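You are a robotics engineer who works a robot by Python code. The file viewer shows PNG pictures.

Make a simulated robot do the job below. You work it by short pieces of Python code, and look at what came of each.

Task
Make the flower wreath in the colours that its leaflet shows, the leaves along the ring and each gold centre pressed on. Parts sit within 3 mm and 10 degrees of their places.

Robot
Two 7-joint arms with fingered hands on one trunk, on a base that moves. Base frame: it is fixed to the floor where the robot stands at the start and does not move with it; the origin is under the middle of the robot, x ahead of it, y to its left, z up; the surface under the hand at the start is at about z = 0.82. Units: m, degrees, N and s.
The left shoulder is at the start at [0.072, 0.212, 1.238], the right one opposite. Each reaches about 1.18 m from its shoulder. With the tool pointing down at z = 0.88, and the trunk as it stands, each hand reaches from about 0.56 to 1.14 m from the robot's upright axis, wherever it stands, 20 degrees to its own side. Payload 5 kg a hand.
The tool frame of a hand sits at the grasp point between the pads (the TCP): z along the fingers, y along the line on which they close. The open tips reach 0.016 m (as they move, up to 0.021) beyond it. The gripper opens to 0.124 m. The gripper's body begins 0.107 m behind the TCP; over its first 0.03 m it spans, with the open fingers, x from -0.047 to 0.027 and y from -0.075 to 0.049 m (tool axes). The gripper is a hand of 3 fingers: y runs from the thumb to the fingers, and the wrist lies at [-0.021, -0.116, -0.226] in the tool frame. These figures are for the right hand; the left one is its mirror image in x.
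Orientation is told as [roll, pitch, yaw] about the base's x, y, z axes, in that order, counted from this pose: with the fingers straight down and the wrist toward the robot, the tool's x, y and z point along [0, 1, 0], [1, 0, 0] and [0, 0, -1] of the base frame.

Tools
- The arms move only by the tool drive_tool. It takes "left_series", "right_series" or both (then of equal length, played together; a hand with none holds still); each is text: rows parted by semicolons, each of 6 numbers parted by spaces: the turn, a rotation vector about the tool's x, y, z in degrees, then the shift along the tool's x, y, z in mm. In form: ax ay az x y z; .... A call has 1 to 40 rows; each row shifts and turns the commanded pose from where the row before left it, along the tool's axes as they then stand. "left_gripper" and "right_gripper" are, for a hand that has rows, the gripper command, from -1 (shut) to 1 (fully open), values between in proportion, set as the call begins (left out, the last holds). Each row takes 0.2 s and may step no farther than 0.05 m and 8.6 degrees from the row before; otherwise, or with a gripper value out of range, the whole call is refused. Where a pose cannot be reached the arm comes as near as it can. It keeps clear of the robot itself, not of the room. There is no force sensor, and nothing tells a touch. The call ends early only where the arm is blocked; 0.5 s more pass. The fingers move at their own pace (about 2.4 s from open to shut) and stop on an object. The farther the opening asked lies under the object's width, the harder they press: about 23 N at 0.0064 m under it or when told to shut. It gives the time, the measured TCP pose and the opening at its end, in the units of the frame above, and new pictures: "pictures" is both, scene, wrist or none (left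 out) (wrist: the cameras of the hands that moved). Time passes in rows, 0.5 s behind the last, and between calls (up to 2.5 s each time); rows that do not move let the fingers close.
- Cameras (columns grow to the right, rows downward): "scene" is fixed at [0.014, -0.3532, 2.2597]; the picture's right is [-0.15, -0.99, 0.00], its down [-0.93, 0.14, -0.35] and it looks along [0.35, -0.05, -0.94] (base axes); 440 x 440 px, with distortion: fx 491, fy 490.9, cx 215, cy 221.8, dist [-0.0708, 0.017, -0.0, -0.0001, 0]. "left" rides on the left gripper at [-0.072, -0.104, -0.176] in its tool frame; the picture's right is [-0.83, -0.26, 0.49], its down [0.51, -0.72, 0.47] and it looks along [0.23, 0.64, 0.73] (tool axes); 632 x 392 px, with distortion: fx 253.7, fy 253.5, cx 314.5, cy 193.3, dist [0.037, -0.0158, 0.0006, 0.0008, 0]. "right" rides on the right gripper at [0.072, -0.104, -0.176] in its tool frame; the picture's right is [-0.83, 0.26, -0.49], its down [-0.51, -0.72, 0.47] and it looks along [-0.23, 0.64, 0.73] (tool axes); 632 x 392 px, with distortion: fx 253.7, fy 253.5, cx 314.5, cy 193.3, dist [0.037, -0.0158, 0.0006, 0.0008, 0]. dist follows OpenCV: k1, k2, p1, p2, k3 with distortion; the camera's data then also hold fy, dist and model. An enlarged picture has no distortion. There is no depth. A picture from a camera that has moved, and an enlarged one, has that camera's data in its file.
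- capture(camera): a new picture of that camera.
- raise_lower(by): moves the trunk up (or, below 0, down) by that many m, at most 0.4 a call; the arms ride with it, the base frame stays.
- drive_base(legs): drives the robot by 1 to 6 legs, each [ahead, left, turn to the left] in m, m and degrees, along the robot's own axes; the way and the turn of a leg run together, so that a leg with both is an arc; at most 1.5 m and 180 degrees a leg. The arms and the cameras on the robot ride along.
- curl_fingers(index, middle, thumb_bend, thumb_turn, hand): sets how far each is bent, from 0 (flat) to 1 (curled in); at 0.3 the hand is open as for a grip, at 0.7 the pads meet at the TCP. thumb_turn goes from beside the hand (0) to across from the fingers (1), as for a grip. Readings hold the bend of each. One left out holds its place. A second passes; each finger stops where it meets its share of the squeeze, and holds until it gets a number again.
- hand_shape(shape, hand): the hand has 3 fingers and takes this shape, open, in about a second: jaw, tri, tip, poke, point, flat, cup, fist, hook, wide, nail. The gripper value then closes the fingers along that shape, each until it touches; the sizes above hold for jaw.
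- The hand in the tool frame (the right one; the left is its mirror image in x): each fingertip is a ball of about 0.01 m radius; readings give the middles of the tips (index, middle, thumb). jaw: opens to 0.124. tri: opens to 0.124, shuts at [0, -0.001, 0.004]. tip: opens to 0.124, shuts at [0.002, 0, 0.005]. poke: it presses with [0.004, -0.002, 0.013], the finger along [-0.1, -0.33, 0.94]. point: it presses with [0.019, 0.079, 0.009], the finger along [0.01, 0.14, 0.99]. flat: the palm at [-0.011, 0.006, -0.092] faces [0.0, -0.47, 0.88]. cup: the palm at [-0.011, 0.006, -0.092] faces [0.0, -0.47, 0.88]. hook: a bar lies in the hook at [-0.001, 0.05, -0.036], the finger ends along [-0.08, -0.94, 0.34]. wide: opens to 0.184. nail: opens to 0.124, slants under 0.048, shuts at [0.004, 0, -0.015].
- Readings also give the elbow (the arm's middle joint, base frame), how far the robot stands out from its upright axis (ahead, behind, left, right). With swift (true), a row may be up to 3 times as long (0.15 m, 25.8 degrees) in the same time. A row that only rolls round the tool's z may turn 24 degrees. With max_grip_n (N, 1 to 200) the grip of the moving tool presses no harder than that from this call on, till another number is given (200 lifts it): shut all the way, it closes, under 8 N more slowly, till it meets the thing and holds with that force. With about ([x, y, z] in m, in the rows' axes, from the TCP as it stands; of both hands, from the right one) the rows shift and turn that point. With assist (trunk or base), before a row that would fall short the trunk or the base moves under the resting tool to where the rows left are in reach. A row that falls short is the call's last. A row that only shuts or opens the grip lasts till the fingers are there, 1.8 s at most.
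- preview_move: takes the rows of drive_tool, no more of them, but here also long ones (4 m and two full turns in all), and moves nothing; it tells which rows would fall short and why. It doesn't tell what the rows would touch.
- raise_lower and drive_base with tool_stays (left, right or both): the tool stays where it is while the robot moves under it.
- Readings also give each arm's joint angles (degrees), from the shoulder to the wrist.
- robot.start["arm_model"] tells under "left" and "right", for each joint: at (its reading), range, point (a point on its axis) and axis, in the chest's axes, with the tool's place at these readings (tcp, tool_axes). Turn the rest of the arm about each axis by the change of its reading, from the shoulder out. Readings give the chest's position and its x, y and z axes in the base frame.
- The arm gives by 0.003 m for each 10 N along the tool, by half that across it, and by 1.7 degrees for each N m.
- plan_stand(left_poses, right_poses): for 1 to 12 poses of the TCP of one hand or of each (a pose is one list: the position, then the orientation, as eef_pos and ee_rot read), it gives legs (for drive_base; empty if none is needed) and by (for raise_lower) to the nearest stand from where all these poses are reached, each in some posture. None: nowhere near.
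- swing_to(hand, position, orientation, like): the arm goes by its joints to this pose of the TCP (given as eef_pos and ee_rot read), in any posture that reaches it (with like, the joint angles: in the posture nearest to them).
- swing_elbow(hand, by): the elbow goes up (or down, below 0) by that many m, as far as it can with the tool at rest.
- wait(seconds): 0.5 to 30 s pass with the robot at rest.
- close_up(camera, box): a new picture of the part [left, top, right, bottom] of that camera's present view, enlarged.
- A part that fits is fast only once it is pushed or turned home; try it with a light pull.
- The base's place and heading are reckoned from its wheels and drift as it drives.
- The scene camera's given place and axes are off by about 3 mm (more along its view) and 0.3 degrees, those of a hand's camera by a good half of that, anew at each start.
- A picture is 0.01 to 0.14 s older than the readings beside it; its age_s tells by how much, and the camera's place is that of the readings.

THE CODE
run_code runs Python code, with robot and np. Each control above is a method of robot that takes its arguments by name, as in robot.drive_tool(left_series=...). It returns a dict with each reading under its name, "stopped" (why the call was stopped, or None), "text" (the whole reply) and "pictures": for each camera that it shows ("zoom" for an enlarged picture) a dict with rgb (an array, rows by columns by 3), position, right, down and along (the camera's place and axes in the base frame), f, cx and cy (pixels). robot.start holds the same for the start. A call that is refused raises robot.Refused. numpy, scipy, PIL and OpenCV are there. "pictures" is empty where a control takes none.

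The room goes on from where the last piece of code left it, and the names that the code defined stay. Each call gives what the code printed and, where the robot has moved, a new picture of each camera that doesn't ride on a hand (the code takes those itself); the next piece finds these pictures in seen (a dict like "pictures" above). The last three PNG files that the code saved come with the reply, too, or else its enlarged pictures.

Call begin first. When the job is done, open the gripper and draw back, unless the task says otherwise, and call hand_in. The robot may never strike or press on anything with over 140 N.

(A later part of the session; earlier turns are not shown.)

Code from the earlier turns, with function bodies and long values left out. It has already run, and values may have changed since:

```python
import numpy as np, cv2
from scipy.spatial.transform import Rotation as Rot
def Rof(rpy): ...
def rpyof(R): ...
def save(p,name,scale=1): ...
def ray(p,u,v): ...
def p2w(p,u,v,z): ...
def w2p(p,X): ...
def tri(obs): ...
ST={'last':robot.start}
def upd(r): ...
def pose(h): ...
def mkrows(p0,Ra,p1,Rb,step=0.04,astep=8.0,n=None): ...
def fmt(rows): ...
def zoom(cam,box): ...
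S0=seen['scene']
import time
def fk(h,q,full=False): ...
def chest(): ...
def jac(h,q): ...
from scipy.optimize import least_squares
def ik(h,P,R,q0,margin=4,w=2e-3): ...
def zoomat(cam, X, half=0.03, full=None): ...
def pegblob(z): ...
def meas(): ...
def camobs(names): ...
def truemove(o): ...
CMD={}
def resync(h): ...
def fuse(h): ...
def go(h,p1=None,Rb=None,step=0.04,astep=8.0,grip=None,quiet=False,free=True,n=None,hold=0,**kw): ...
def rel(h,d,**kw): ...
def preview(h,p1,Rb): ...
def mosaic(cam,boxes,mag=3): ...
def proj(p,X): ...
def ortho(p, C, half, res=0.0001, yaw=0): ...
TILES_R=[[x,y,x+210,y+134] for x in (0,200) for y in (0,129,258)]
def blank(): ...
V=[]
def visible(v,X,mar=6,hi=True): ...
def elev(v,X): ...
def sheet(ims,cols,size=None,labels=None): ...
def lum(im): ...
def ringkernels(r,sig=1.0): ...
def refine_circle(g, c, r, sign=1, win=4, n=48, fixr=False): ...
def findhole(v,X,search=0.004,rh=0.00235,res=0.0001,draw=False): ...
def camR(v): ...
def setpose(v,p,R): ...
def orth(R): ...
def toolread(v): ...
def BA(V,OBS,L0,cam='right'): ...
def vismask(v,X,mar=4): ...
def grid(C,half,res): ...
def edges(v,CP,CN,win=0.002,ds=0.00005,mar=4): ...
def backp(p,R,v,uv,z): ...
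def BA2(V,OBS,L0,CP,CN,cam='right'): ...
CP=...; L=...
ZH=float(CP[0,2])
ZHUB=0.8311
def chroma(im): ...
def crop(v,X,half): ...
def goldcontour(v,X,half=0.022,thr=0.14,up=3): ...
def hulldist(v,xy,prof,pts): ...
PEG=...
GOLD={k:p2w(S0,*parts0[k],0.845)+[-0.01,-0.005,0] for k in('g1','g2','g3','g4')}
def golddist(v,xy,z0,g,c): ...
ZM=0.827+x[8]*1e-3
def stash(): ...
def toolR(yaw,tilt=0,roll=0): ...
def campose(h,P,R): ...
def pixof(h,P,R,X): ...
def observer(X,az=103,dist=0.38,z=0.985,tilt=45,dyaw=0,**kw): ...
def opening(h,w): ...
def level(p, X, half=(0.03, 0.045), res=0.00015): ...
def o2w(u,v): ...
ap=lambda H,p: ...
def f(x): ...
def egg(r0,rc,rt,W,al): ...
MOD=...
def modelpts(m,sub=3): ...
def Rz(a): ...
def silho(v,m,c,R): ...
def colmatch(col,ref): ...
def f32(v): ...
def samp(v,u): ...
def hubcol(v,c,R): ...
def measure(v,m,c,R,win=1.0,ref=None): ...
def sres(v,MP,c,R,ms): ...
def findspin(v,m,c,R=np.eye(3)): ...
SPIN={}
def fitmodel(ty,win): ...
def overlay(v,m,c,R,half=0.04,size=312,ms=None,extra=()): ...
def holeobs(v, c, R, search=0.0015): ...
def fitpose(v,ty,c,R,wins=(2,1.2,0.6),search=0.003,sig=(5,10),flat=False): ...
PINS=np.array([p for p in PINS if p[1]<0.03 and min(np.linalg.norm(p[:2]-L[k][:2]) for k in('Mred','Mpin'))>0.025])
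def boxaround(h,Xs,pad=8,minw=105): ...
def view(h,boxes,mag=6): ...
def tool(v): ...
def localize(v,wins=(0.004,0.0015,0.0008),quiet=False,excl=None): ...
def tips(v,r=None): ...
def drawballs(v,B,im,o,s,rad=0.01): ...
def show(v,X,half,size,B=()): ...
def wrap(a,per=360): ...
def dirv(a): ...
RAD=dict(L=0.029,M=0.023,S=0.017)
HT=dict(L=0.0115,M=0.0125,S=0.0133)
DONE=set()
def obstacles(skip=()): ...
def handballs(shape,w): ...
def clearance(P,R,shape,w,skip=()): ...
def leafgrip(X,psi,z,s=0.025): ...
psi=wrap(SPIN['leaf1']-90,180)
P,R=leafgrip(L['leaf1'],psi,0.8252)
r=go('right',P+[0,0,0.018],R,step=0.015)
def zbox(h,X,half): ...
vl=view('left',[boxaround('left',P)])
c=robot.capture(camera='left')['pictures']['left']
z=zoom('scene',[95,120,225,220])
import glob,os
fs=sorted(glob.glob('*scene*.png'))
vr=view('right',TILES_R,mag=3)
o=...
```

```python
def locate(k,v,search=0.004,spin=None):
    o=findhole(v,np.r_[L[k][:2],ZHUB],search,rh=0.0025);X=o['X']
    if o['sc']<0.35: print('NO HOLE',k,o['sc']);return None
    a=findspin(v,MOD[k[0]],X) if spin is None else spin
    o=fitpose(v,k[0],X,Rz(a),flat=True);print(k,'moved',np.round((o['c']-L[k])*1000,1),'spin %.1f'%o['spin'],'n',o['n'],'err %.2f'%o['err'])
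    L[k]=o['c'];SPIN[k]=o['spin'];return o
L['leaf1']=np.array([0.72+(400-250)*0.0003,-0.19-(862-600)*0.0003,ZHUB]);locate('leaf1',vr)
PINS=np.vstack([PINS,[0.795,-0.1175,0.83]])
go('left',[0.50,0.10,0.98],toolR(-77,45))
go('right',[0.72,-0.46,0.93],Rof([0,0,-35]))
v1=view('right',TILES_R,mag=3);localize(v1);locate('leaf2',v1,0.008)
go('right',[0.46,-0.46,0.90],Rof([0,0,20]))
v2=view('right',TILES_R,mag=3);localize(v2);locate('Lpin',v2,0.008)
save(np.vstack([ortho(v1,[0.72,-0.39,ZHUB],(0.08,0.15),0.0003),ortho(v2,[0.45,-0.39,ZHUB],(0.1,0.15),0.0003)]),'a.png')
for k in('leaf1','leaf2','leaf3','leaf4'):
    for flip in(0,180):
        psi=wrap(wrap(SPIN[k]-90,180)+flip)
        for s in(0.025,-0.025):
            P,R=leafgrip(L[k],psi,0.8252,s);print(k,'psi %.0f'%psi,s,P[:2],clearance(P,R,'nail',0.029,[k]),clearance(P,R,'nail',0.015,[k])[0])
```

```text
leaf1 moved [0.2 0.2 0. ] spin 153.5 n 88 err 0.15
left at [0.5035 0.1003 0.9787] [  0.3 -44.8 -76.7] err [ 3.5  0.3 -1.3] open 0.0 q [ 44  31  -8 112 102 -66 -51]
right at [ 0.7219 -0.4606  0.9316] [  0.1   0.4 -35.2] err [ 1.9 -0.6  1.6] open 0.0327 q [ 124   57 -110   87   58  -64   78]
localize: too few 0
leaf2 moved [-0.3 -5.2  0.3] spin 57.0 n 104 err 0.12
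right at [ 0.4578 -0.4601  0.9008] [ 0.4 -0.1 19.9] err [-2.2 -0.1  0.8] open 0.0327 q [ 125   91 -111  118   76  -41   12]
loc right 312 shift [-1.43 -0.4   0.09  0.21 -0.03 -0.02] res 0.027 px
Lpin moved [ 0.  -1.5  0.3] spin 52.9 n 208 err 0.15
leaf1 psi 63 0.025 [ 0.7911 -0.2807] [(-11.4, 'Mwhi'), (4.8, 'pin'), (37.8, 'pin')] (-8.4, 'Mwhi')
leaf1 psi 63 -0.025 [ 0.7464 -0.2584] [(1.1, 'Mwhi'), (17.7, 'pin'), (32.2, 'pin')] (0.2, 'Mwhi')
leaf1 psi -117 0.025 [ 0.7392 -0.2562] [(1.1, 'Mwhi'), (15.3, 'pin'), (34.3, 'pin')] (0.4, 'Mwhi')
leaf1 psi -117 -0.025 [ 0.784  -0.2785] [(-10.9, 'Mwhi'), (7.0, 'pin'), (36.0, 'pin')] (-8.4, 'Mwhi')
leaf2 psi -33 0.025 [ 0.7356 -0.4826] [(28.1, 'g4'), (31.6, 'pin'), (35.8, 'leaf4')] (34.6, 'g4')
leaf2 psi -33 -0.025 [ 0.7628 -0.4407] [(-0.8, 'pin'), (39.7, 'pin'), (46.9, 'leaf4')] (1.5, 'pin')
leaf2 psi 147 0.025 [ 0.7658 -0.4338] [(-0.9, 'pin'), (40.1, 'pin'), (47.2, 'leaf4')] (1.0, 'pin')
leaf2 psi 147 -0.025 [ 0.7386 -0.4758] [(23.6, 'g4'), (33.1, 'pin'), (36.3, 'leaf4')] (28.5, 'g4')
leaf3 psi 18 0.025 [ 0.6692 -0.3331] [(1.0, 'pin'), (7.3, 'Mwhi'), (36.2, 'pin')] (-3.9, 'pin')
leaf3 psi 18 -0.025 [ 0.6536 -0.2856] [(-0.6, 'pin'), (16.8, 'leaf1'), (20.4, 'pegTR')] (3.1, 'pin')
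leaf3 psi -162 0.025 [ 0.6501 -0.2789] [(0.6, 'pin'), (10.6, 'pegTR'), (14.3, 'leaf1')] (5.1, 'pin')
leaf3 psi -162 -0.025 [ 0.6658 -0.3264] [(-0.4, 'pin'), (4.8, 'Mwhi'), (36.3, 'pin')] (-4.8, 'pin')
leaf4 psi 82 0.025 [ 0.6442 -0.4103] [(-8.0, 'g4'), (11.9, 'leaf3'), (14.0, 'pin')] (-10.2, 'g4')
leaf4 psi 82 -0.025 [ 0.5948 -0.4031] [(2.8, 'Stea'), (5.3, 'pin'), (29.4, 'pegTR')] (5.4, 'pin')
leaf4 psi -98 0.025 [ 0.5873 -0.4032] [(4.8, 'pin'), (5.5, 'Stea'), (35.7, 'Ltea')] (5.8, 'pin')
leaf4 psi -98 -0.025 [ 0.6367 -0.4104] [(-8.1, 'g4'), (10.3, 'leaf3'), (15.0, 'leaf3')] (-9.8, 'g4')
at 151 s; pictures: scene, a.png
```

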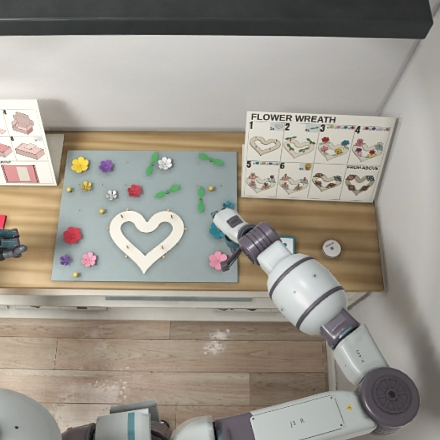

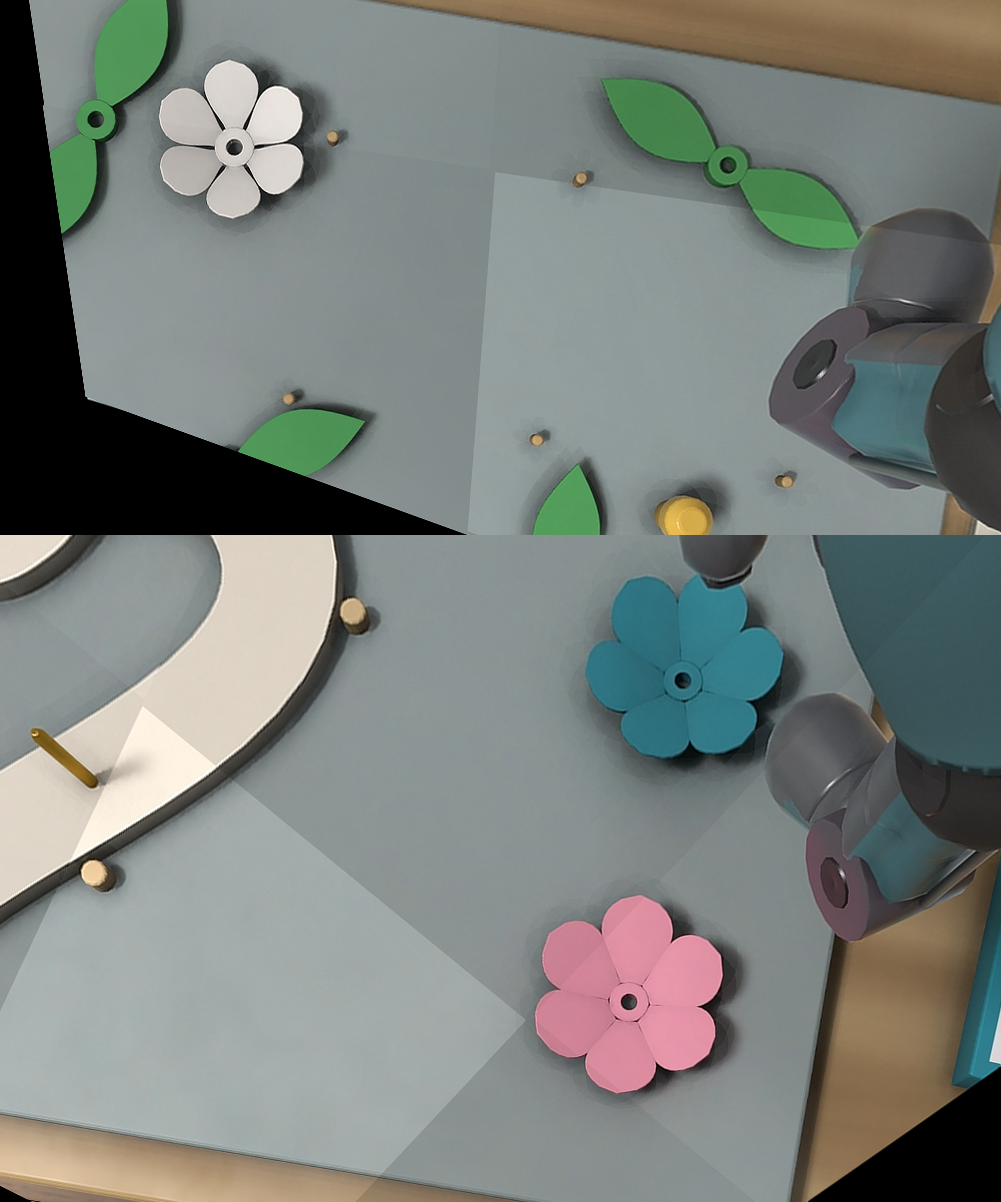

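```python
Ssh=dict(S0);Ssh['position']=np.array(S0['position'])+[-0.01,-0.005,0]
LC,e=tri([(Ssh,247,111),(V[1],(1152-632)*3,5*3)]);print('leaflet corner',LC,e)
DOW=[]
for u,v_ in[(282,120),(705,190),(63,296),(853,428),(224,627),(596,688)]:
    X=np.r_[o2w(u,v_),ZH];ob=[]
    for v in V:
        if visible(v,X,6) and elev(v,X)>45:
            res=0.0001;im=ortho(v,X,0.009,res);g=cv2.GaussianBlur(im[...,0].astype(np.float32)*((chroma(im)>0.06)*0.5+0.5),(0,0),1.5)
            sc=cv2.filter2D(g,-1,cv2.circle(np.zeros((71,71),np.float32),(35,35),33,1,-1)/3400)*(cv2.blur(chroma(im),(31,31))>0.08);j,i=np.unravel_index(sc.argmax(),sc.shape)
            ob.append((v,*proj(v,X+[-(j-90)*res,-(i-90)*res,0])))
    Y,e=tri(ob);DOW.append(Y);print(Y,len(ob),np.abs(e).max())
DOW=np.array(DOW)
PINS=np.array([p for p in PINS if np.linalg.norm(DOW[:,:2]-p[:2],axis=1).min()>0.008])
def armclear(P,R,h='right'):
    cp,cR=chest();q0=ST['last'][h+'_joint angles'];q,s,el=ik(h,cR.T@(P-cp),cR.T@R,q0,w=1e-5);pts=cp+fk(h,q,True)[2]@cR.T
    A=np.vstack([np.linspace(pts[3],pts[5],20),np.linspace(pts[5],pts[6],4),np.linspace(pts[6],P+R@[0,0,-0.1],8)])
    Ld=np.vstack([np.linspace(LC,[0.595,-0.552,0.82],12),np.linspace(LC,LC+[-0.068,-0.40,0],20)])
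    return s,q.round(),'leaflet %.3f'%np.linalg.norm(A[:,None]-Ld[None],axis=2).min()
psi=wrap(SPIN['leaf2']-90,180);P,R=leafgrip(L['leaf2'],psi,0.8252)
go('right',[0.60,-0.40,0.92],Rof([0,0,-20]))
print(armclear(P,R))
```

```text
leaflet corner [ 0.7547 -0.5651  1.0823] [array([-0. , -0.1]), array([0.1, 0.4])]
[ 0.6186 -0.1744  0.8319] 6 0.2
[ 0.5975 -0.3008  0.8319] 8 0.4
[ 0.5664 -0.1089  0.8318] 4 0.4
[ 0.5266 -0.3459  0.8328] 3 0.5
[ 0.4671 -0.1567  0.8318] 5 0.7
[ 0.4482 -0.2681  0.8319] 4 0.4
right at [ 0.6017 -0.398   0.9201] [ -0.4   0.  -20. ] err [1.7 2.  0.1] open 0.0327 q [ 125   68 -111  110   51  -63   76]
(np.True_, array([ 114.,   54., -110.,   79.,   53.,  -54.,   78.]), 'leaflet 0.090')
at 153 s; pictures: scene
```

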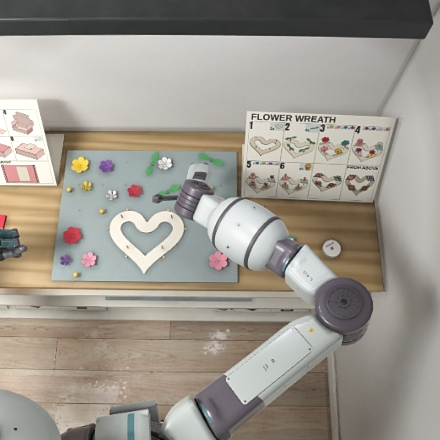

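```python
go('right',P+[0,0,0.06],R,grip=opening('right',0.032))
observer(P,az=113,dist=0.52)
r=go('right',P+[0,0,0.018],R,step=0.015);print(r['right_fingertips'])
vr=view('right',[zbox('right',L['leaf2'],0.048)]);vl=view('left',[boxaround('left',P)])
o=locate('leaf2',vr,spin=SPIN['leaf2'])
save(np.hstack([overlay(vr,MOD['l'],o['c'],o['R'],0.06,600,o['ms']),level(vl,P+[0,0,0.015],(0.045,0.05),0.00015)[:600]]),'a.png')
```

```text
right at [ 0.7356 -0.4838  0.8837] [  0.    0.1 -33. ] err [ 0.  -1.2 -1.5] open 0.0327 q [ 120   56 -110   82   57  -58   75]
left at [ 0.6741 -0.1593  0.9338] [  0.  -44.7 -67.3] err [-2.1 -0.8 -0.2] open 0.0 q [ 64  12 -33  87  81 -44 -47]
elbow [0.2433, 0.2938, 0.8816]
right at [ 0.7339 -0.4845  0.8428] [ -0.1   0.1 -33. ] err [-1.7 -1.9 -0.4] open 0.0327 q [ 118   55 -112   81   55  -55   78]
[[0.0047, 0.0259, -0.015], [-0.0129, -0.0042, -0.0565], [0.0026, -0.0262, -0.0175]]
leaf2 moved [ 0.9 -1.   0. ] spin 57.0 n 95 err 0.47
at 159 s; pictures: scene, a.png
```

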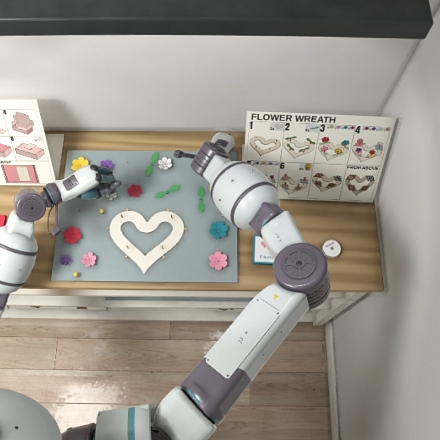

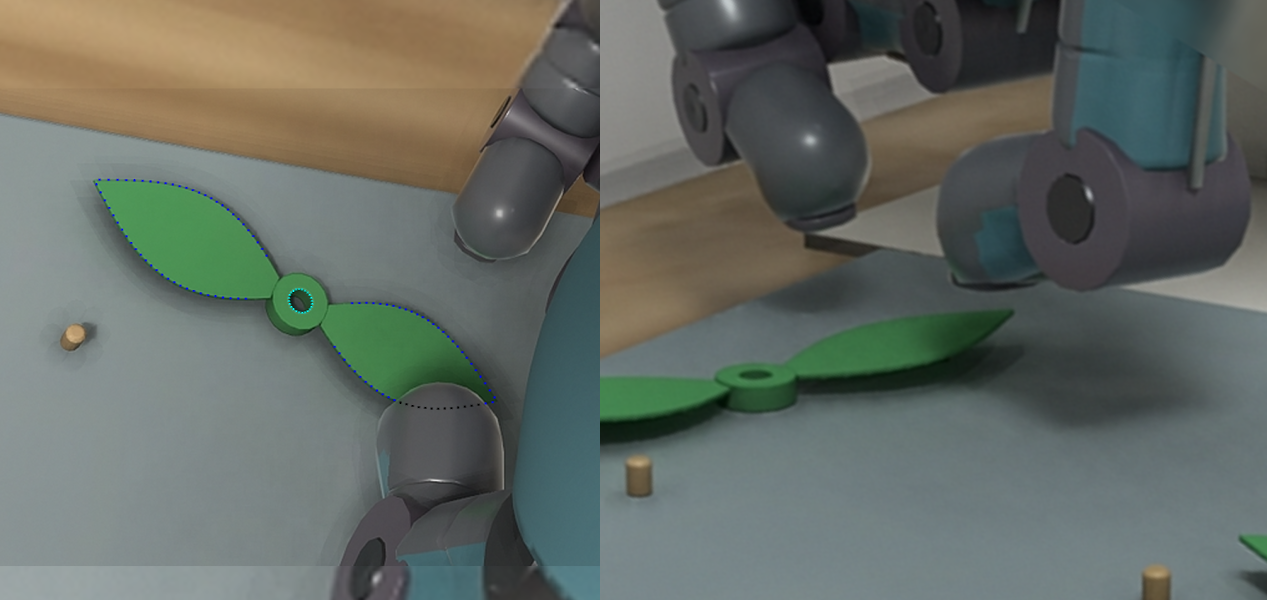

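```python
def syncto(v,g=1.0):
    h=v['cam'];p,R=tool(v);c=CMD[h];c['p']=c['p']+g*(p-c['p']);c['vp']=0.4e-6
syncto(vr)
P,R=leafgrip(L['leaf2'],wrap(SPIN['leaf2']-90,180),0.8255)
r=go('right',P,R,step=0.006,free=False)
vl=view('left',[boxaround('left',P)]);a=level(vl,P+[0,0,0.012],(0.022,0.045),0.00015)
r=go('right',grip=-1,hold=10,max_grip_n=4,free=False);print(r['right_fingertips'],r['right_bend'])
vr=view('right',[zbox('right',L['leaf2'],0.048)]);vl=view('left',[boxaround('left',P)])
o=fitpose(vr,'l',L['leaf2'],Rz(SPIN['leaf2']));print((o['c']-L['leaf2'])*1000,o['tilt'],o['spin'],o['n'],o['err'])
b=level(vl,P+[0,0,0.012],(0.022,0.045),0.00015)
save(np.hstack([overlay(vr,MOD['l'],o['c'],o['R'],0.06,590,o['ms']),np.vstack([a,b])[:590]]),'a.png')
```

```text
right at [ 0.7376 -0.4844  0.8264] [ -0.1   0.1 -33. ] err [ 1.1 -0.8  0.9] open 0.0327 q [ 116   54 -112   79   54  -53   78]
right at [ 0.7377 -0.4836  0.8269] [ -0.1   0.  -33. ] err [ 1.2 -0.   1.4] open 0.0078 q [ 116   54 -112   80   54  -54   78]
[[0.0056, 0.011, -0.0148], [-0.0119, -0.0039, -0.0658], [0.0035, -0.0177, -0.0156]] [0.75, 0.98, 0.5, 1.0]
[-1.208   0.8481  0.4067] 1.232901401162323 55.55255306445913 82 0.378758891655809
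at 163 s; pictures: scene, a.png
```

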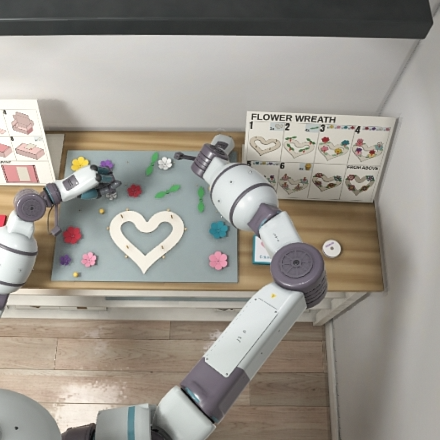

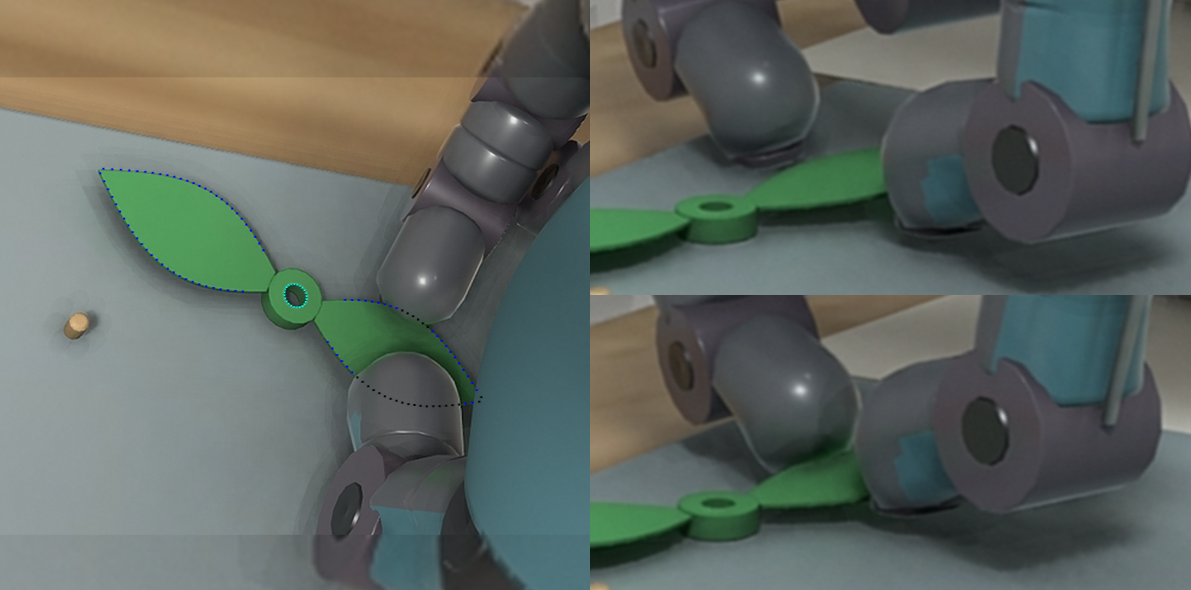

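```python
HELD={}
def sethold(v,o,ty):
    p,R=tool(v);HELD.update(ty=ty,c=R.T@(o['c']-p),R=R.T@o['R'])
def predicted(v):
    p,R=tool(v);return p+R@HELD['c'],R@HELD['R']
def heldbox(half):
    c=CMD['right'];return zbox('right',c['p']+c['R']@HELD['c'],half)
sethold(vr,o,'l');print(HELD['c']*1000)
r=rel('right',[0,0,40],step=0.008)
vr=view('right',[heldbox(0.046)]);c,Rp=predicted(vr);vl=view('left',[boxaround('left',c)])
o=fitpose(vr,'l',c,Rp);print((o['c']-c)*1000,o['tilt'],o['spin'],o['n'],o['err'],o['sd']);sethold(vr,o,'l');print(HELD['c']*1000,o['R'][:,2])
save(np.hstack([overlay(vr,MOD['l'],o['c'],o['R'],0.05,590,o['ms']),level(vl,c,(0.045,0.05),0.00015)[:590]]),'a.png')
```

```text
[28.2312 -2.6339 -5.3056]
right at [ 0.7372 -0.4837  0.8658] [ -0.1   0.  -33.1] err [ 0.7 -0.1  0.3] open 0.0076 q [ 119   55 -111   82   56  -56   76]
[-0.0432  0.3415  1.3308] 2.9037683158799363 55.46034568857257 83 0.40635259234170873 [0.1984 0.2752 0.5205 0.6929 0.5102 0.3926]
[28.4913 -2.8573 -6.6368] [-0.0411 -0.0296  0.9987]
at 164 s; pictures: scene, a.png
```

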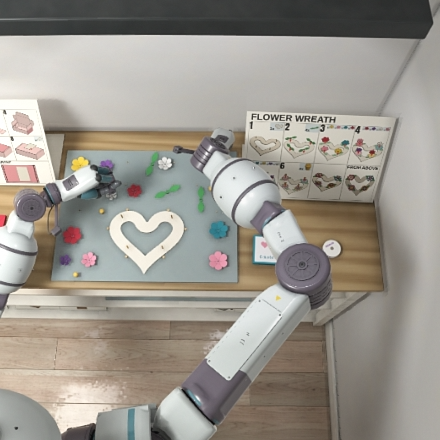

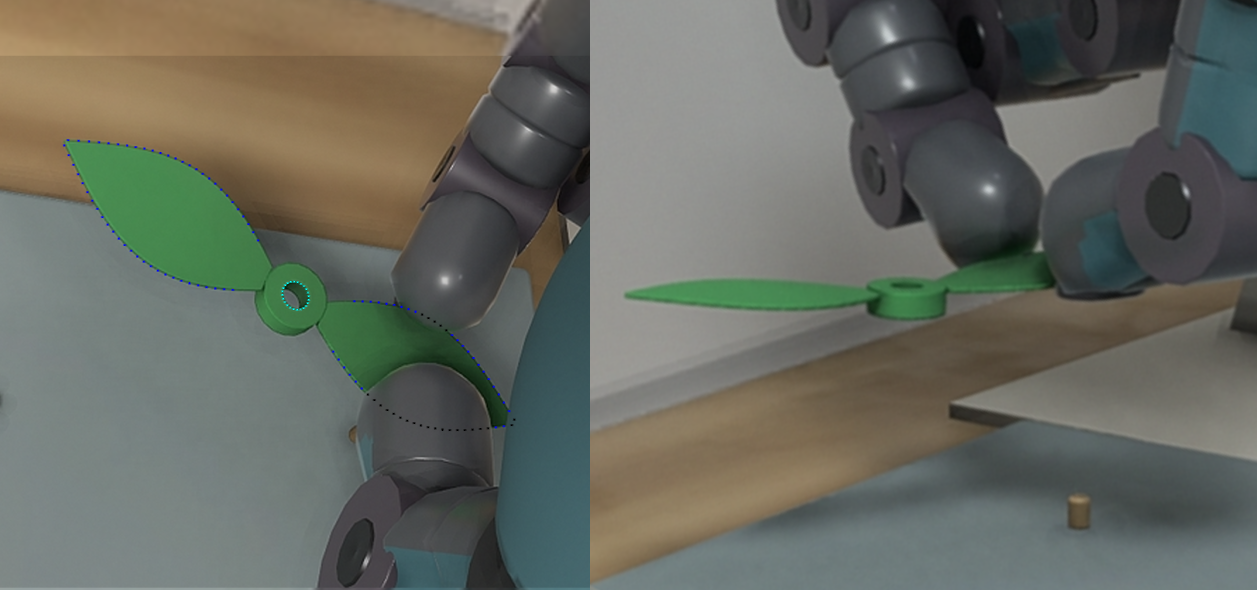

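```python
ZTIP=ZH+0.023
def fitmulti(vs,ty,c,R,wins=(2,1.2,0.6),sig=(3,5)):
    m=MOD[ty];MP=modelpts(m);c0,R0_=np.array(c,float),R.copy();x=np.zeros(6)
    h=holeobs(vs[0],c0,R,0.002);ref=hubcol(vs[0],h['X'] if h['ok'] else c0,R)
    ps=lambda x:(c0+x[:3]*1e-3,Rot.from_rotvec(np.radians(x[3:])).as_matrix()@R0_)
    pri=np.array([sig[0]]*3+[sig[1]]*3,float)
    for win in wins:
        c,R=ps(x);MS=[measure(v,m,c,R,win,ref) for v in vs];h=holeobs(vs[0],c,R,0.001+win*0.0005)
        def f(x):
            c,R=ps(x);r=[]
            for v,ms in zip(vs,MS):
                e=sres(v,MP,c,R,ms)/max(0.2*win*ms['ppm'],0.6);r.append(0.6*e/(1+e*e)**0.35)
            return np.r_[np.concatenate(r),(proj(vs[0],c)-h['uv'])/0.25*h['ok'],x/pri]
        so=least_squares(f,x);x=so.x
    c,R=ps(x)
    return dict(c=c,R=R,MS=MS,ms=MS[0],n=[int(ms['ok'].sum()) for ms in MS],err=[round(float(np.median(np.abs(sres(v,MP,c,R,ms)))),2) if ms['ok'].any() else 9 for v,ms in zip(vs,MS)],hole=h['ok'],sd=np.sqrt(np.diag(np.linalg.inv(so.jac.T@so.jac))),tilt=np.degrees(np.arccos(R[2,2])),spin=np.degrees(np.arctan2(R[1,0],R[0,0])))
def toolfor(c,Rp): 
    R=Rp@HELD['R'].T;return np.array(c)-R@HELD['c'],R
def heartboxes(h):
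    c,Rc=campose(h,CMD[h]['p'],CMD[h]['R']);x=(CP-c)@Rc;u=x[:,:2]/x[:,2:]*253.6+[314.5,193.3]
    if h=='left': return [boxaround(h,CP)]
    ok=(u[:,0]>0)&(u[:,0]<335)&(u[:,1]>0)&(u[:,1]<392);lo=np.maximum(u[ok].min(0)-8,0);hi=np.minimum(u[ok].max(0)+8,[632,392])
    w=max(hi[0]-lo[0],150);hh=w*392/632;n=int(np.ceil((hi[1]-lo[1])/(hh-6)))
    return [[lo[0],y,lo[0]+w,y+hh] for y in (np.linspace(lo[1],hi[1]-hh,n) if n>1 else [min(lo[1],392-hh)])]
def look(peg,left=True,half=None,name='a.png',size=480):
    ty=HELD['ty'];half=half or dict(l=0.046,L=0.032,M=0.027,S=0.022)[ty]
    vr=view('right',heartboxes('right')+[heldbox(half)]);localize(vr);c,Rp=predicted(vr);vs=[vr]
    if left:
        vl=view('left',heartboxes('left')+[boxaround('left',c)]);localize(vl);vs.append(vl)
    o=fitmulti(vs,ty,c,Rp) if left else fitmulti(vs,ty,c,Rp,sig=(0.7,2))
    old=HELD['c'].copy();sethold(vr,o,ty);syncto(vr)
    d=(o['c']-PEG[peg])*1000
    print('hub-peg xy %.2f %.2f | base over tip %.1f over ring %.1f | tilt %.1f spin %.1f'%(d[0],d[1],d[2]-27,d[2]-4,o['tilt'],o['spin']),'n',o['n'],o['err'],o['hole'],'slip',np.round((HELD['c']-old)*1000,1))
    tip=[np.r_[PEG[peg][:2],ZTIP]]
    ims=[overlay(v,MOD[ty],o['c'],o['R'],half*(1 if i==0 else 1.1),size,ms,extra=tip) for i,(v,ms) in enumerate(zip(vs,o['MS']))]
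    save(np.hstack(ims),name);o['vs']=vs;return o
rel('right',[0,0,25])
observer(PEG['TR'],az=103,dist=0.44)
TGT=dict(TL=-69.6,TR=-129.6,BL=-140.9,BR=-58.3)
RP=Rz(TGT['TR']+180)
P,R=toolfor(np.r_[PEG['TR'][:2],ZTIP+0.004+0.006],RP);print(P,rpyof(R))
go('right',P+[0,0,0.025],R);go('right',P,R,step=0.01)
o=look('TR')
```

```text
right at [ 0.7386 -0.4827  0.89  ] [ -0.2   0.  -32.9] err [ 1.9  0.9 -0.6] open 0.0076 q [ 122   56 -112   82   58  -58   75]
left at [ 0.5848 -0.0584  0.9319] [  0.3 -45.  -77. ] err [ 0.7 -0.8 -2.1] open 0.0 q [ 57  23 -28  98  95 -54 -54]
elbow [0.1802, 0.3831, 0.865]
[ 0.5527 -0.3336  0.8609] [ -2.8083   1.0781 -38.1677]
right at [ 0.5527 -0.3351  0.8881] [ -2.8   0.7 -38. ] err [ 0.  -1.5  2.2] open 0.0076 q [ 123   60 -113  117   48  -81  103]
right at [ 0.5529 -0.3331  0.8596] [ -3.    1.2 -37.9] err [ 0.2  0.5 -1.3] open 0.0076 q [ 122   59 -114  116   46  -80  104]
Traceback (most recent call last):
  File "code46", line 28, in look
    vr=view('right',heartboxes('right')+[heldbox(half)]);localize(vr);c,Rp=predicted(vr);vs=[vr]
  File "code37", line 10, in view
    v=mosaic(h,boxes,mag);v['raw']=(v['position'].copy(),orth(camR(v)))
  File "code21", line 39, in mosaic
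    z=zoom(cam,b); s=f/z['f']; A=np.array([[s,0,cx-s*z['cx']],[0,s,cy-s*z['cy']]])
  File "code6", line 2, in zoom
    def zoom(cam,box): return robot.close_up(camera=cam,box=[int(round(b)) for b in box])['pictures']['zoom']
                              ~~~~~~~~~~~~~~^^^^^^^^^^^^^^^^^^^^^^^^^^^^^^^^^^^^^^^^^^^^^
Refused: 394 is not a number from 0 to 392
at 169 s; pictures: scene
```

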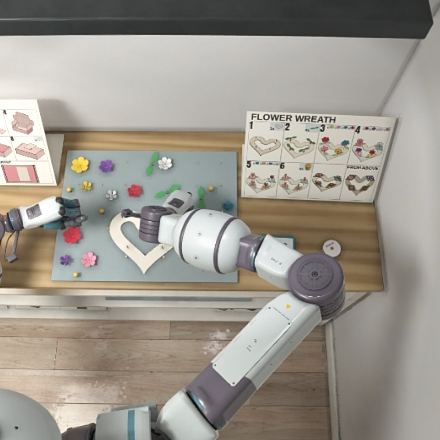

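```python
def zoom(cam,box):
    W,H=(440,440) if cam=='scene' else (632,392)
    b=[int(round(x)) for x in np.clip(box,0,[W,H,W,H])]
    return robot.close_up(camera=cam,box=b)['pictures']['zoom']
t=time.time();o=look('TR',size=600);print(time.time()-t,o['sd'])
o1=fitpose(o['vs'][0],'l',o['c'],o['R']);print((o1['c']-o['c'])*1000)
```

```text
loc right 126 shift [ 0.27 -0.26 -0.34 -0.04  0.    0.13] res 0.029 px
loc left 257 shift [-0.98 -2.32 -3.24  0.04  0.14 -0.03] res 0.025 px
hub-peg xy 1.19 -1.30 | base over tip 3.0 over ring 26.0 | tilt 2.0 spin 49.8 n [83, 44] [0.86, 0.36] True slip [-0.4  1.4  2.1]
12.711677551269531 [0.0391 0.0644 0.0839 0.2663 0.3182 0.1546]
[-0.6057  1.2766  2.1596]
at 169 s; pictures: a.png
```

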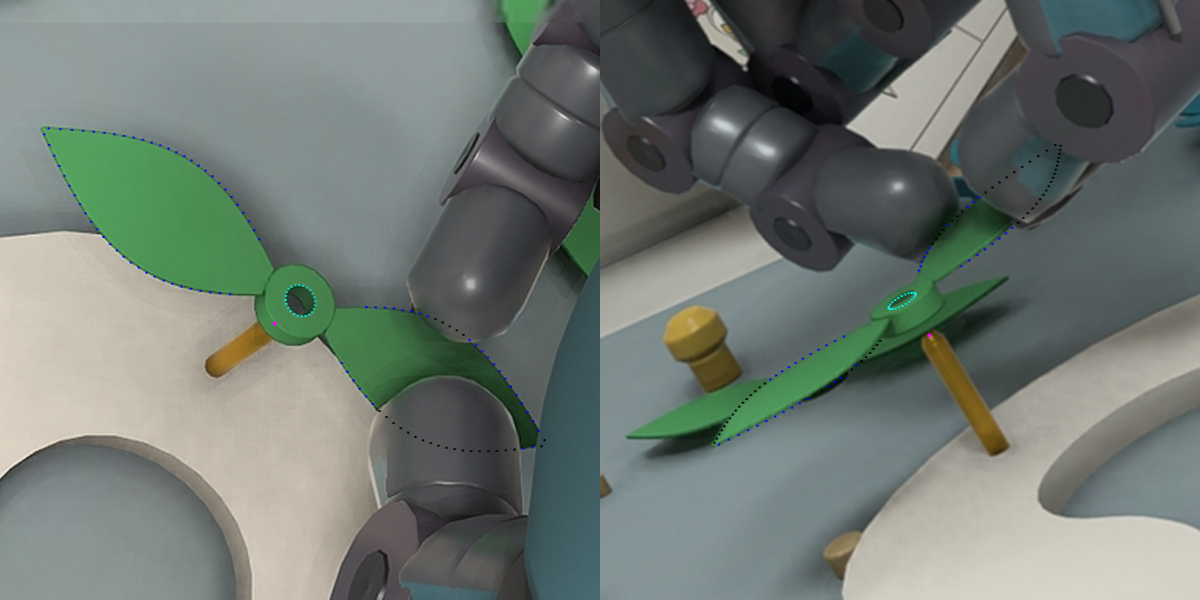

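```python
def aim(peg,o,base_over_tip,spin=None,level_=True,**kw):
    # move so that the hub stands on the peg's axis
    Rp=Rz(o['spin'] if spin is None else spin) if level_ else o['R']
    P,R=toolfor(np.r_[PEG[peg][:2],ZTIP+0.004+base_over_tip*1e-3],Rp)
    pt,Rt=tool(o['vs'][0]);Rc=R@Rt.T@CMD['right']['R']
    return go('right',P,Rc,free=False,quiet=True,**kw)
aim('TR',o,1.5,spin=TGT['TR']+180)
o=look('TR')
```

```text
loc right 133 shift [-0.35 -0.76  0.26 -0.07 -0.02  0.12] res 0.038 px
loc left 260 shift [-1.18 -2.51 -3.19  0.05  0.14 -0.03] res 0.023 px
hub-peg xy -0.36 -0.93 | base over tip 2.6 over ring 25.6 | tilt 1.4 spin 50.9 n [81, 41] [0.52, 0.24] True slip [ 0.  -0.1 -0.1]
at 170 s; pictures: scene, a.png
```

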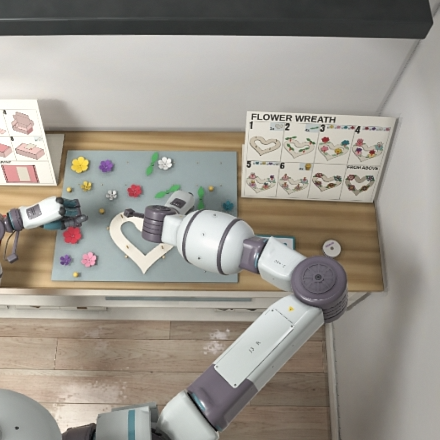

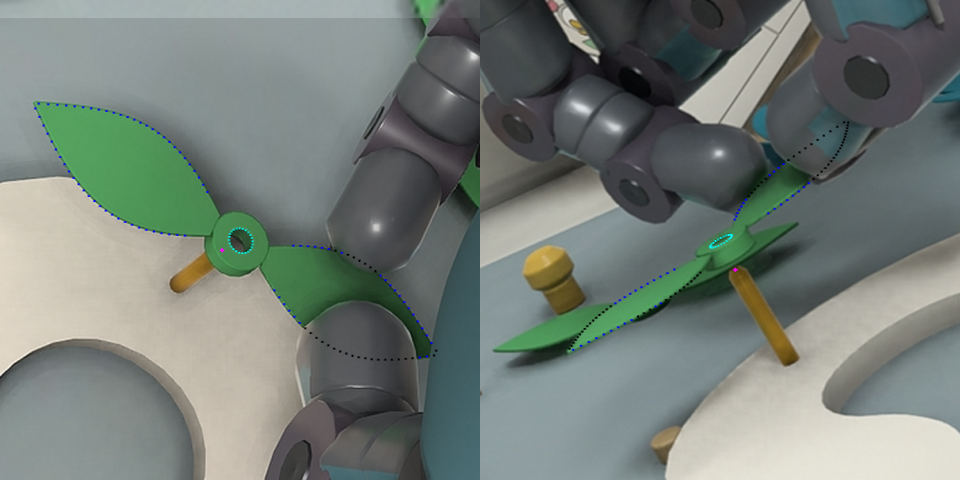

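```python
def quick():
    v=view('right',heartboxes('right'),mag=3);localize(v,quiet=True);return predicted(v)[0],v
rel('right',[0,0,5],free=False,quiet=True)
c0=CMD['right']['p'].copy();base=c0+CMD['right']['R']@HELD['c']
def trial(seq,**kw):
    for d in seq: go('right',c0+np.array(d)*1e-3,free=False,quiet=True,**kw)
    c,v=quick();print(seq,kw,'err',np.round((c-base)*1000-seq[-1],2),'rot',np.round(np.degrees(Rot.from_matrix(tool(v)[1]@CMD['right']['R'].T).as_rotvec()),2))
trial([(0,0,0)]);trial([(0,0,4),(0,0,0)]);trial([(0,0,4),(0,0,0)]);trial([(0,0,4),(0.5,0,0)]);trial([(0,0,4),(0,0.5,0)]);trial([(0,0,-2)]);trial([(0,0,-4)])
trial([(0,0,8),(0,0,0)]);trial([(1,1,-2)]);trial([(0,0,8),(0,0,0)],step=0.002);trial([(0,0,-3)],hold=4);trial([(0,0,0)])
blank()
```

```text
[(0, 0, 0)] {} err [-0.08  0.44 -0.44] rot [-0.17 -0.09  0.13]
[(0, 0, 4), (0, 0, 0)] {} err [-0.61  0.85 -0.18] rot [-0.19 -0.05  0.13]
[(0, 0, 4), (0, 0, 0)] {} err [0.19 0.73 0.11] rot [-0.2  -0.07  0.14]
[(0, 0, 4), (0.5, 0, 0)] {} err [-0.29  0.76  0.97] rot [-0.16 -0.05  0.13]
[(0, 0, 4), (0, 0.5, 0)] {} err [-0.86  0.77  0.81] rot [-0.21 -0.1   0.14]
[(0, 0, -2)] {} err [-1.    1.15 -0.07] rot [-0.2  -0.08  0.15]
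[(0, 0, -4)] {} err [-1.1   0.98 -0.11] rot [-0.17 -0.05  0.14]
[(0, 0, 8), (0, 0, 0)] {} err [-0.6   0.73 -0.  ] rot [-0.18 -0.03  0.14]
[(1, 1, -2)] {} err [-0.42  0.72  0.12] rot [-0.19 -0.02  0.14]
[(0, 0, 8), (0, 0, 0)] {'step': 0.002} err [-1.03  0.71 -0.32] rot [-0.18 -0.05  0.15]
[(0, 0, -3)] {'hold': 4} err [-0.1   0.26  0.33] rot [-0.13 -0.07  0.14]
[(0, 0, 0)] {} err [-0.19  0.44 -0.44] rot [-0.16 -0.07  0.14]
at 182 s; pictures: scene, x.png
```

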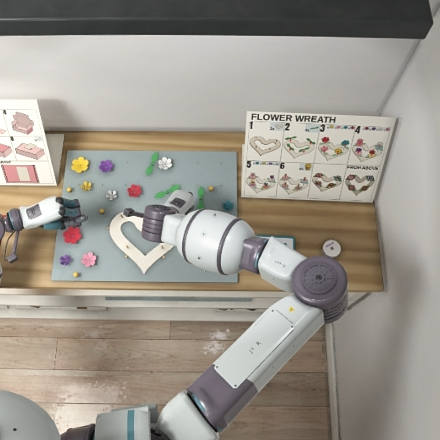

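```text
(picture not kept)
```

```python
def syncto(v):
    h=v['cam'];p,R=tool(v);c=CMD[h]
    if np.linalg.norm(p-c['p'])>0.004: print('!! sync far',(p-c['p'])*1000);return
    vp=max(c['vp'],0.06e-6);k=vp/(vp+0.16e-6);c['p']=c['p']+k*(p-c['p']);c['vp']=vp*(1-k)
    c['R']=Rot.from_rotvec(0.5*Rot.from_matrix(R@c['R'].T).as_rotvec()).as_matrix()@c['R'];c['vr']=0.08**2
def aim(peg,o,base_over_tip,spin=None,level_=True,**kw):
    Rp=(Rz(o['spin'] if spin is None else spin) if level_ else CMD['right']['R']@HELD['R'])
    P,R=toolfor(np.r_[PEG[peg][:2],ZTIP+0.004+base_over_tip*1e-3],Rp)
    return go('right',P,R,free=False,quiet=True,**kw)
CMD['right']['p']=CMD['right']['p']+np.array([-0.5,0.7,0])*1e-3
CMD['right']['R']=Rot.from_rotvec(np.radians([-0.18,-0.06,0.14])).as_matrix()@CMD['right']['R'];CMD['right']['vp']=0.03e-6
aim('TR',o,1.5,level_=False);c,v=quick();syncto(v);print((c-PEG['TR'])*1000-[0,0,27])
aim('TR',o,-4,level_=False,step=0.0015)
o=look('TR',size=600)
```

```text
[-0.3271 -0.6126  2.5611]
loc right 125 shift [ 0.44 -0.31  0.52  0.08  0.02 -0.08] res 0.033 px
loc left 255 shift [-0.77 -2.53 -3.45  0.02  0.14 -0.14] res 0.025 px
hub-peg xy 0.66 -0.07 | base over tip -3.4 over ring 19.6 | tilt 1.2 spin 50.6 n [82, 63] [0.76, 0.42] True slip [ 0.  -0.  -0.1]
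at 184 s; pictures: scene, a.png
```

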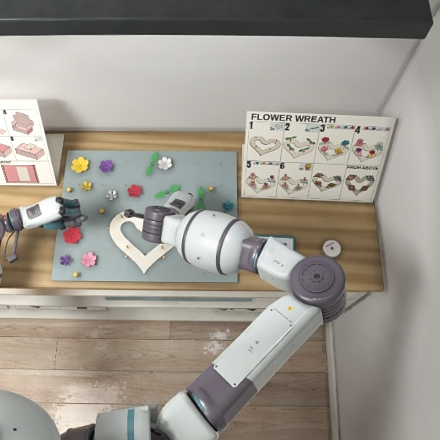

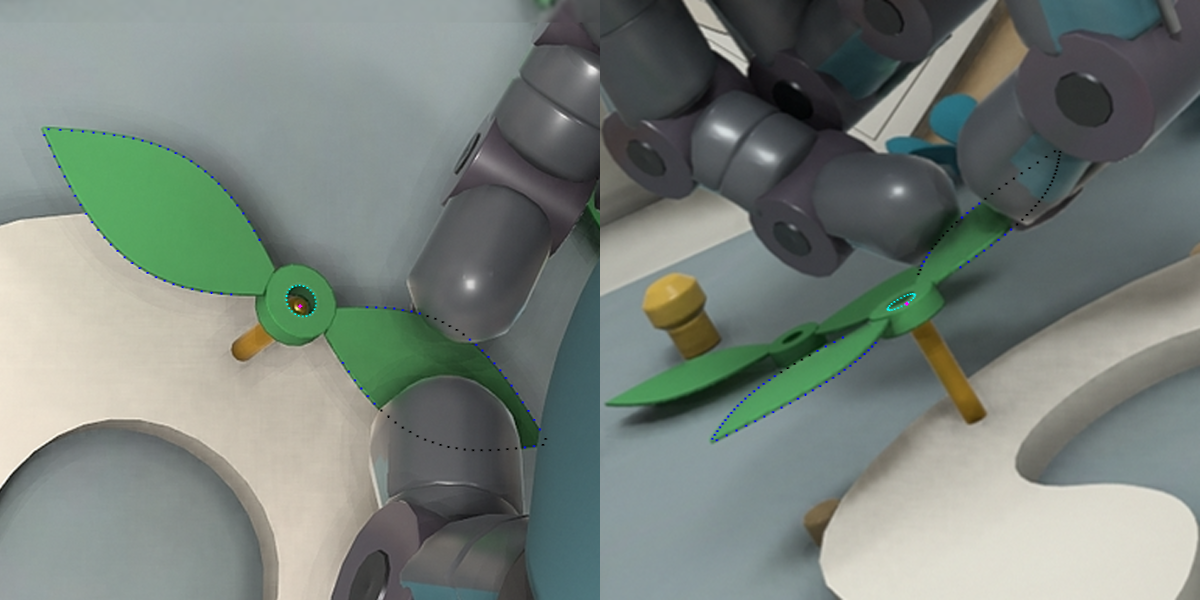

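```python
aim('TR',o,-22.3,level_=False,step=0.004)
o=look('TR',left=False)
r=go('right',grip=opening('right',0.034),hold=6,free=False);print(r['right_fingertips'])
rel('right',[0,0,35],step=0.008)
def check(peg,ty,spin,ztop,name='b.png',size=480):
    X=np.r_[PEG[peg][:2],ztop];half=dict(l=0.046,L=0.032,M=0.027,S=0.022)[ty]
    vr=view('right',heartboxes('right')+[zbox('right',X,half)]);localize(vr);vl=view('left',heartboxes('left')+[boxaround('left',X)]);localize(vl)
    o=fitmulti([vr,vl],ty,X,Rz(spin),wins=(3,2,1.2,0.6));print('off',np.round((o['c']-X)*1000,1),'tilt %.1f spin %.1f err %.1f'%(o['tilt'],o['spin'],wrap(o['spin']-spin,360/MOD[ty]['n'])),o['n'],o['err'])
    save(np.hstack([overlay(v,MOD[ty],o['c'],o['R'],half*1.15,size,ms) for v,ms in zip([vr,vl],o['MS'])]),name);return o
o=check('TR','l',TGT['TR']+180,ZH+0.004)
```

```text
loc right 119 shift [-0.58  0.66  0.25  0.03 -0.01  0.04] res 0.027 px
hub-peg xy -0.37 0.39 | base over tip -21.4 over ring 1.6 | tilt 0.5 spin 50.4 n [79] [0.53] True slip [ 0.2 -0.2 -0.6]
right at [ 0.5518 -0.3314  0.8346] [ -1.5   2.6 -37.4] err [-0.4  1.1  0.7] open 0.0351 q [ 117   59 -113  114   45  -76  105]
[[0.0048, 0.0268, -0.0146], [-0.0118, -0.0053, -0.0566], [0.003, -0.0274, -0.0163]]
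right at [ 0.5511 -0.3319  0.8668] [ -1.5   2.6 -37.4] err [-1.1  0.6 -2.1] open 0.0351 q [ 121   60 -113  116   48  -78  103]
loc right 149 shift [ 0.33  0.13 -0.34 -0.04 -0.04  0.02] res 0.040 px
loc left 254 shift [-0.96 -2.53 -3.31  0.01  0.14 -0.07] res 0.021 px
off [-0.5 -0.1 -0.2] tilt 0.9 spin 52.2 err 1.8 [90, 106] [1.08, 0.22]
at 190 s; pictures: scene, a.png, b.png
```

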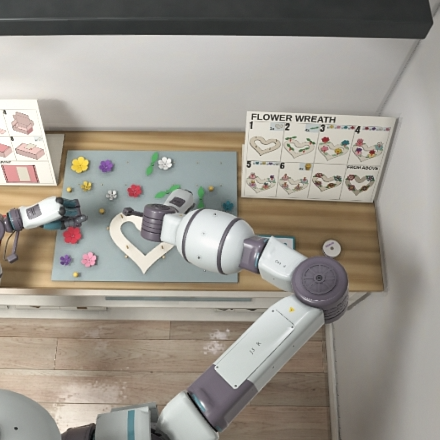

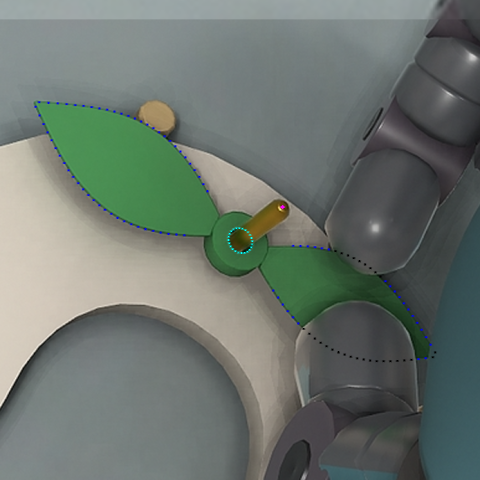

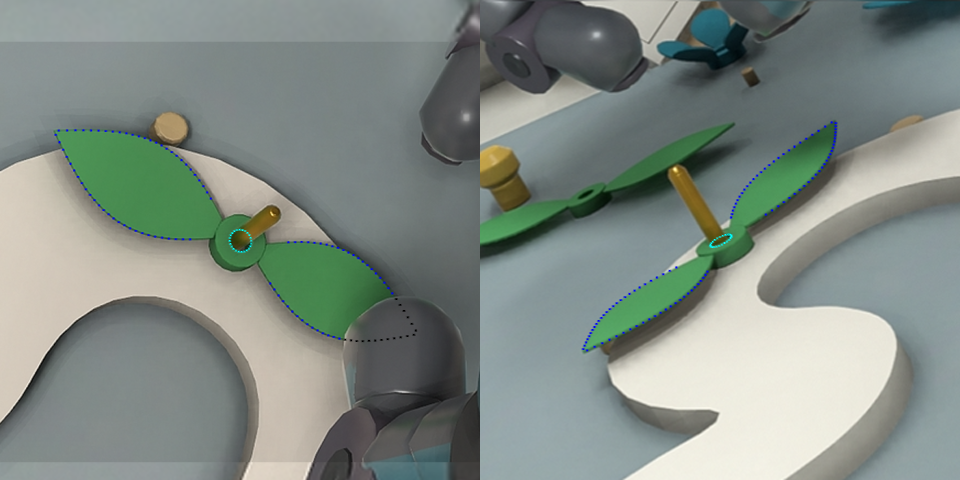

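```python
DONE.add('leaf2');stash()
rel('right',[0,0,40],quiet=True)
for k in('leaf1','leaf3','leaf4'):
    for flip in(0,180):
        psi=wrap(wrap(SPIN[k]-90,180)+flip)
        for s in(0.025,-0.025):
            P,R=leafgrip(L[k],psi,0.8255,s);cl=clearance(P,R,'nail',0.030,[k])
            if cl[0][0]>-1 and abs(psi)<130: print(k,'psi %.0f'%psi,s,P[:2],cl,armclear(P,R),preview('right',P+[0,0,0.02],R)[:230].split('\n')[0])
for k in('TL','BL','BR'):
    psi=wrap(TGT[k]-90,180);P,R=leafgrip(PEG[k],psi,0.833);print(k,psi,clearance(P,R,'nail',0.035,['peg'+k]),armclear(P,R),preview('right',P,R)[:230].split('\n')[0])
```

```text
leaf1 psi 63 -0.025 [ 0.7464 -0.2584] [(1.1, 'Mwhi'), (17.4, 'pin'), (31.9, 'pin')] (np.True_, array([ 117.,   40., -116.,   64.,  137.,  -43.,  -63.]), 'leaflet 0.189') every row is in reach
leaf1 psi -117 0.025 [ 0.7392 -0.2562] [(1.3, 'Mwhi'), (15.0, 'pin'), (34.0, 'pin')] (np.True_, array([ 105.,   20.,  -90.,   51.,   63., -111.,  146.]), 'leaflet 0.311') every row is in reach
leaf3 psi 18 0.025 [ 0.6692 -0.3331] [(1.6, 'pin'), (6.9, 'Mwhi'), (37.9, 'leaf4')] (np.True_, array([ 117.,   58., -112.,   94.,   69.,  -33.,   31.]), 'leaflet 0.203') every row is in reach
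leaf3 psi 18 -0.025 [ 0.6536 -0.2856] [(16.5, 'leaf1'), (19.9, 'pegTR'), (23.8, 'leaf1')] (np.True_, array([ 112.,   57., -105.,   98.,   61.,  -39.,   38.]), 'leaflet 0.251') every row is in reach
leaf4 psi 82 -0.025 [ 0.5948 -0.4031] [(2.5, 'Stea'), (5.6, 'pin'), (29.2, 'pegTR')] (np.True_, array([ 127.,   57., -129.,   79.,  146.,  -52.,  -90.]), 'leaflet 0.115') every row is in reach
leaf4 psi -98 0.025 [ 0.5873 -0.4032] [(5.0, 'pin'), (5.1, 'Stea'), (35.7, 'Ltea')] (np.True_, array([ 102.,   51.,  -91.,   94.,   57., -107.,  141.]), 'leaflet 0.164') every row is in reach
TL 20.400000000000006 [(11.7, 'Swhi'), (14.8, 'Mred'), (44.8, 'pin')] (np.True_, array([107.,  54., -99., 108.,  50., -48.,  50.]), 'leaflet 0.359') every row is in reach
BL -50.900000000000006 [(41.4, 'pegBR'), (64.4, 'Mpin'), (78.2, 'pegTR')] (np.True_, array([ 104.,   46., -100.,  125.,   44., -105.,  131.]), 'leaflet 0.405') every row is in reach
BR 31.69999999999999 [(43.3, 'pegTR'), (72.2, 'Lpin'), (89.3, 'pegBL')] (np.True_, array([ 113.,   73., -108.,  119.,   60.,  -36.,   27.]), 'leaflet 0.300') every row is in reach
at 190 s; pictures: scene
```

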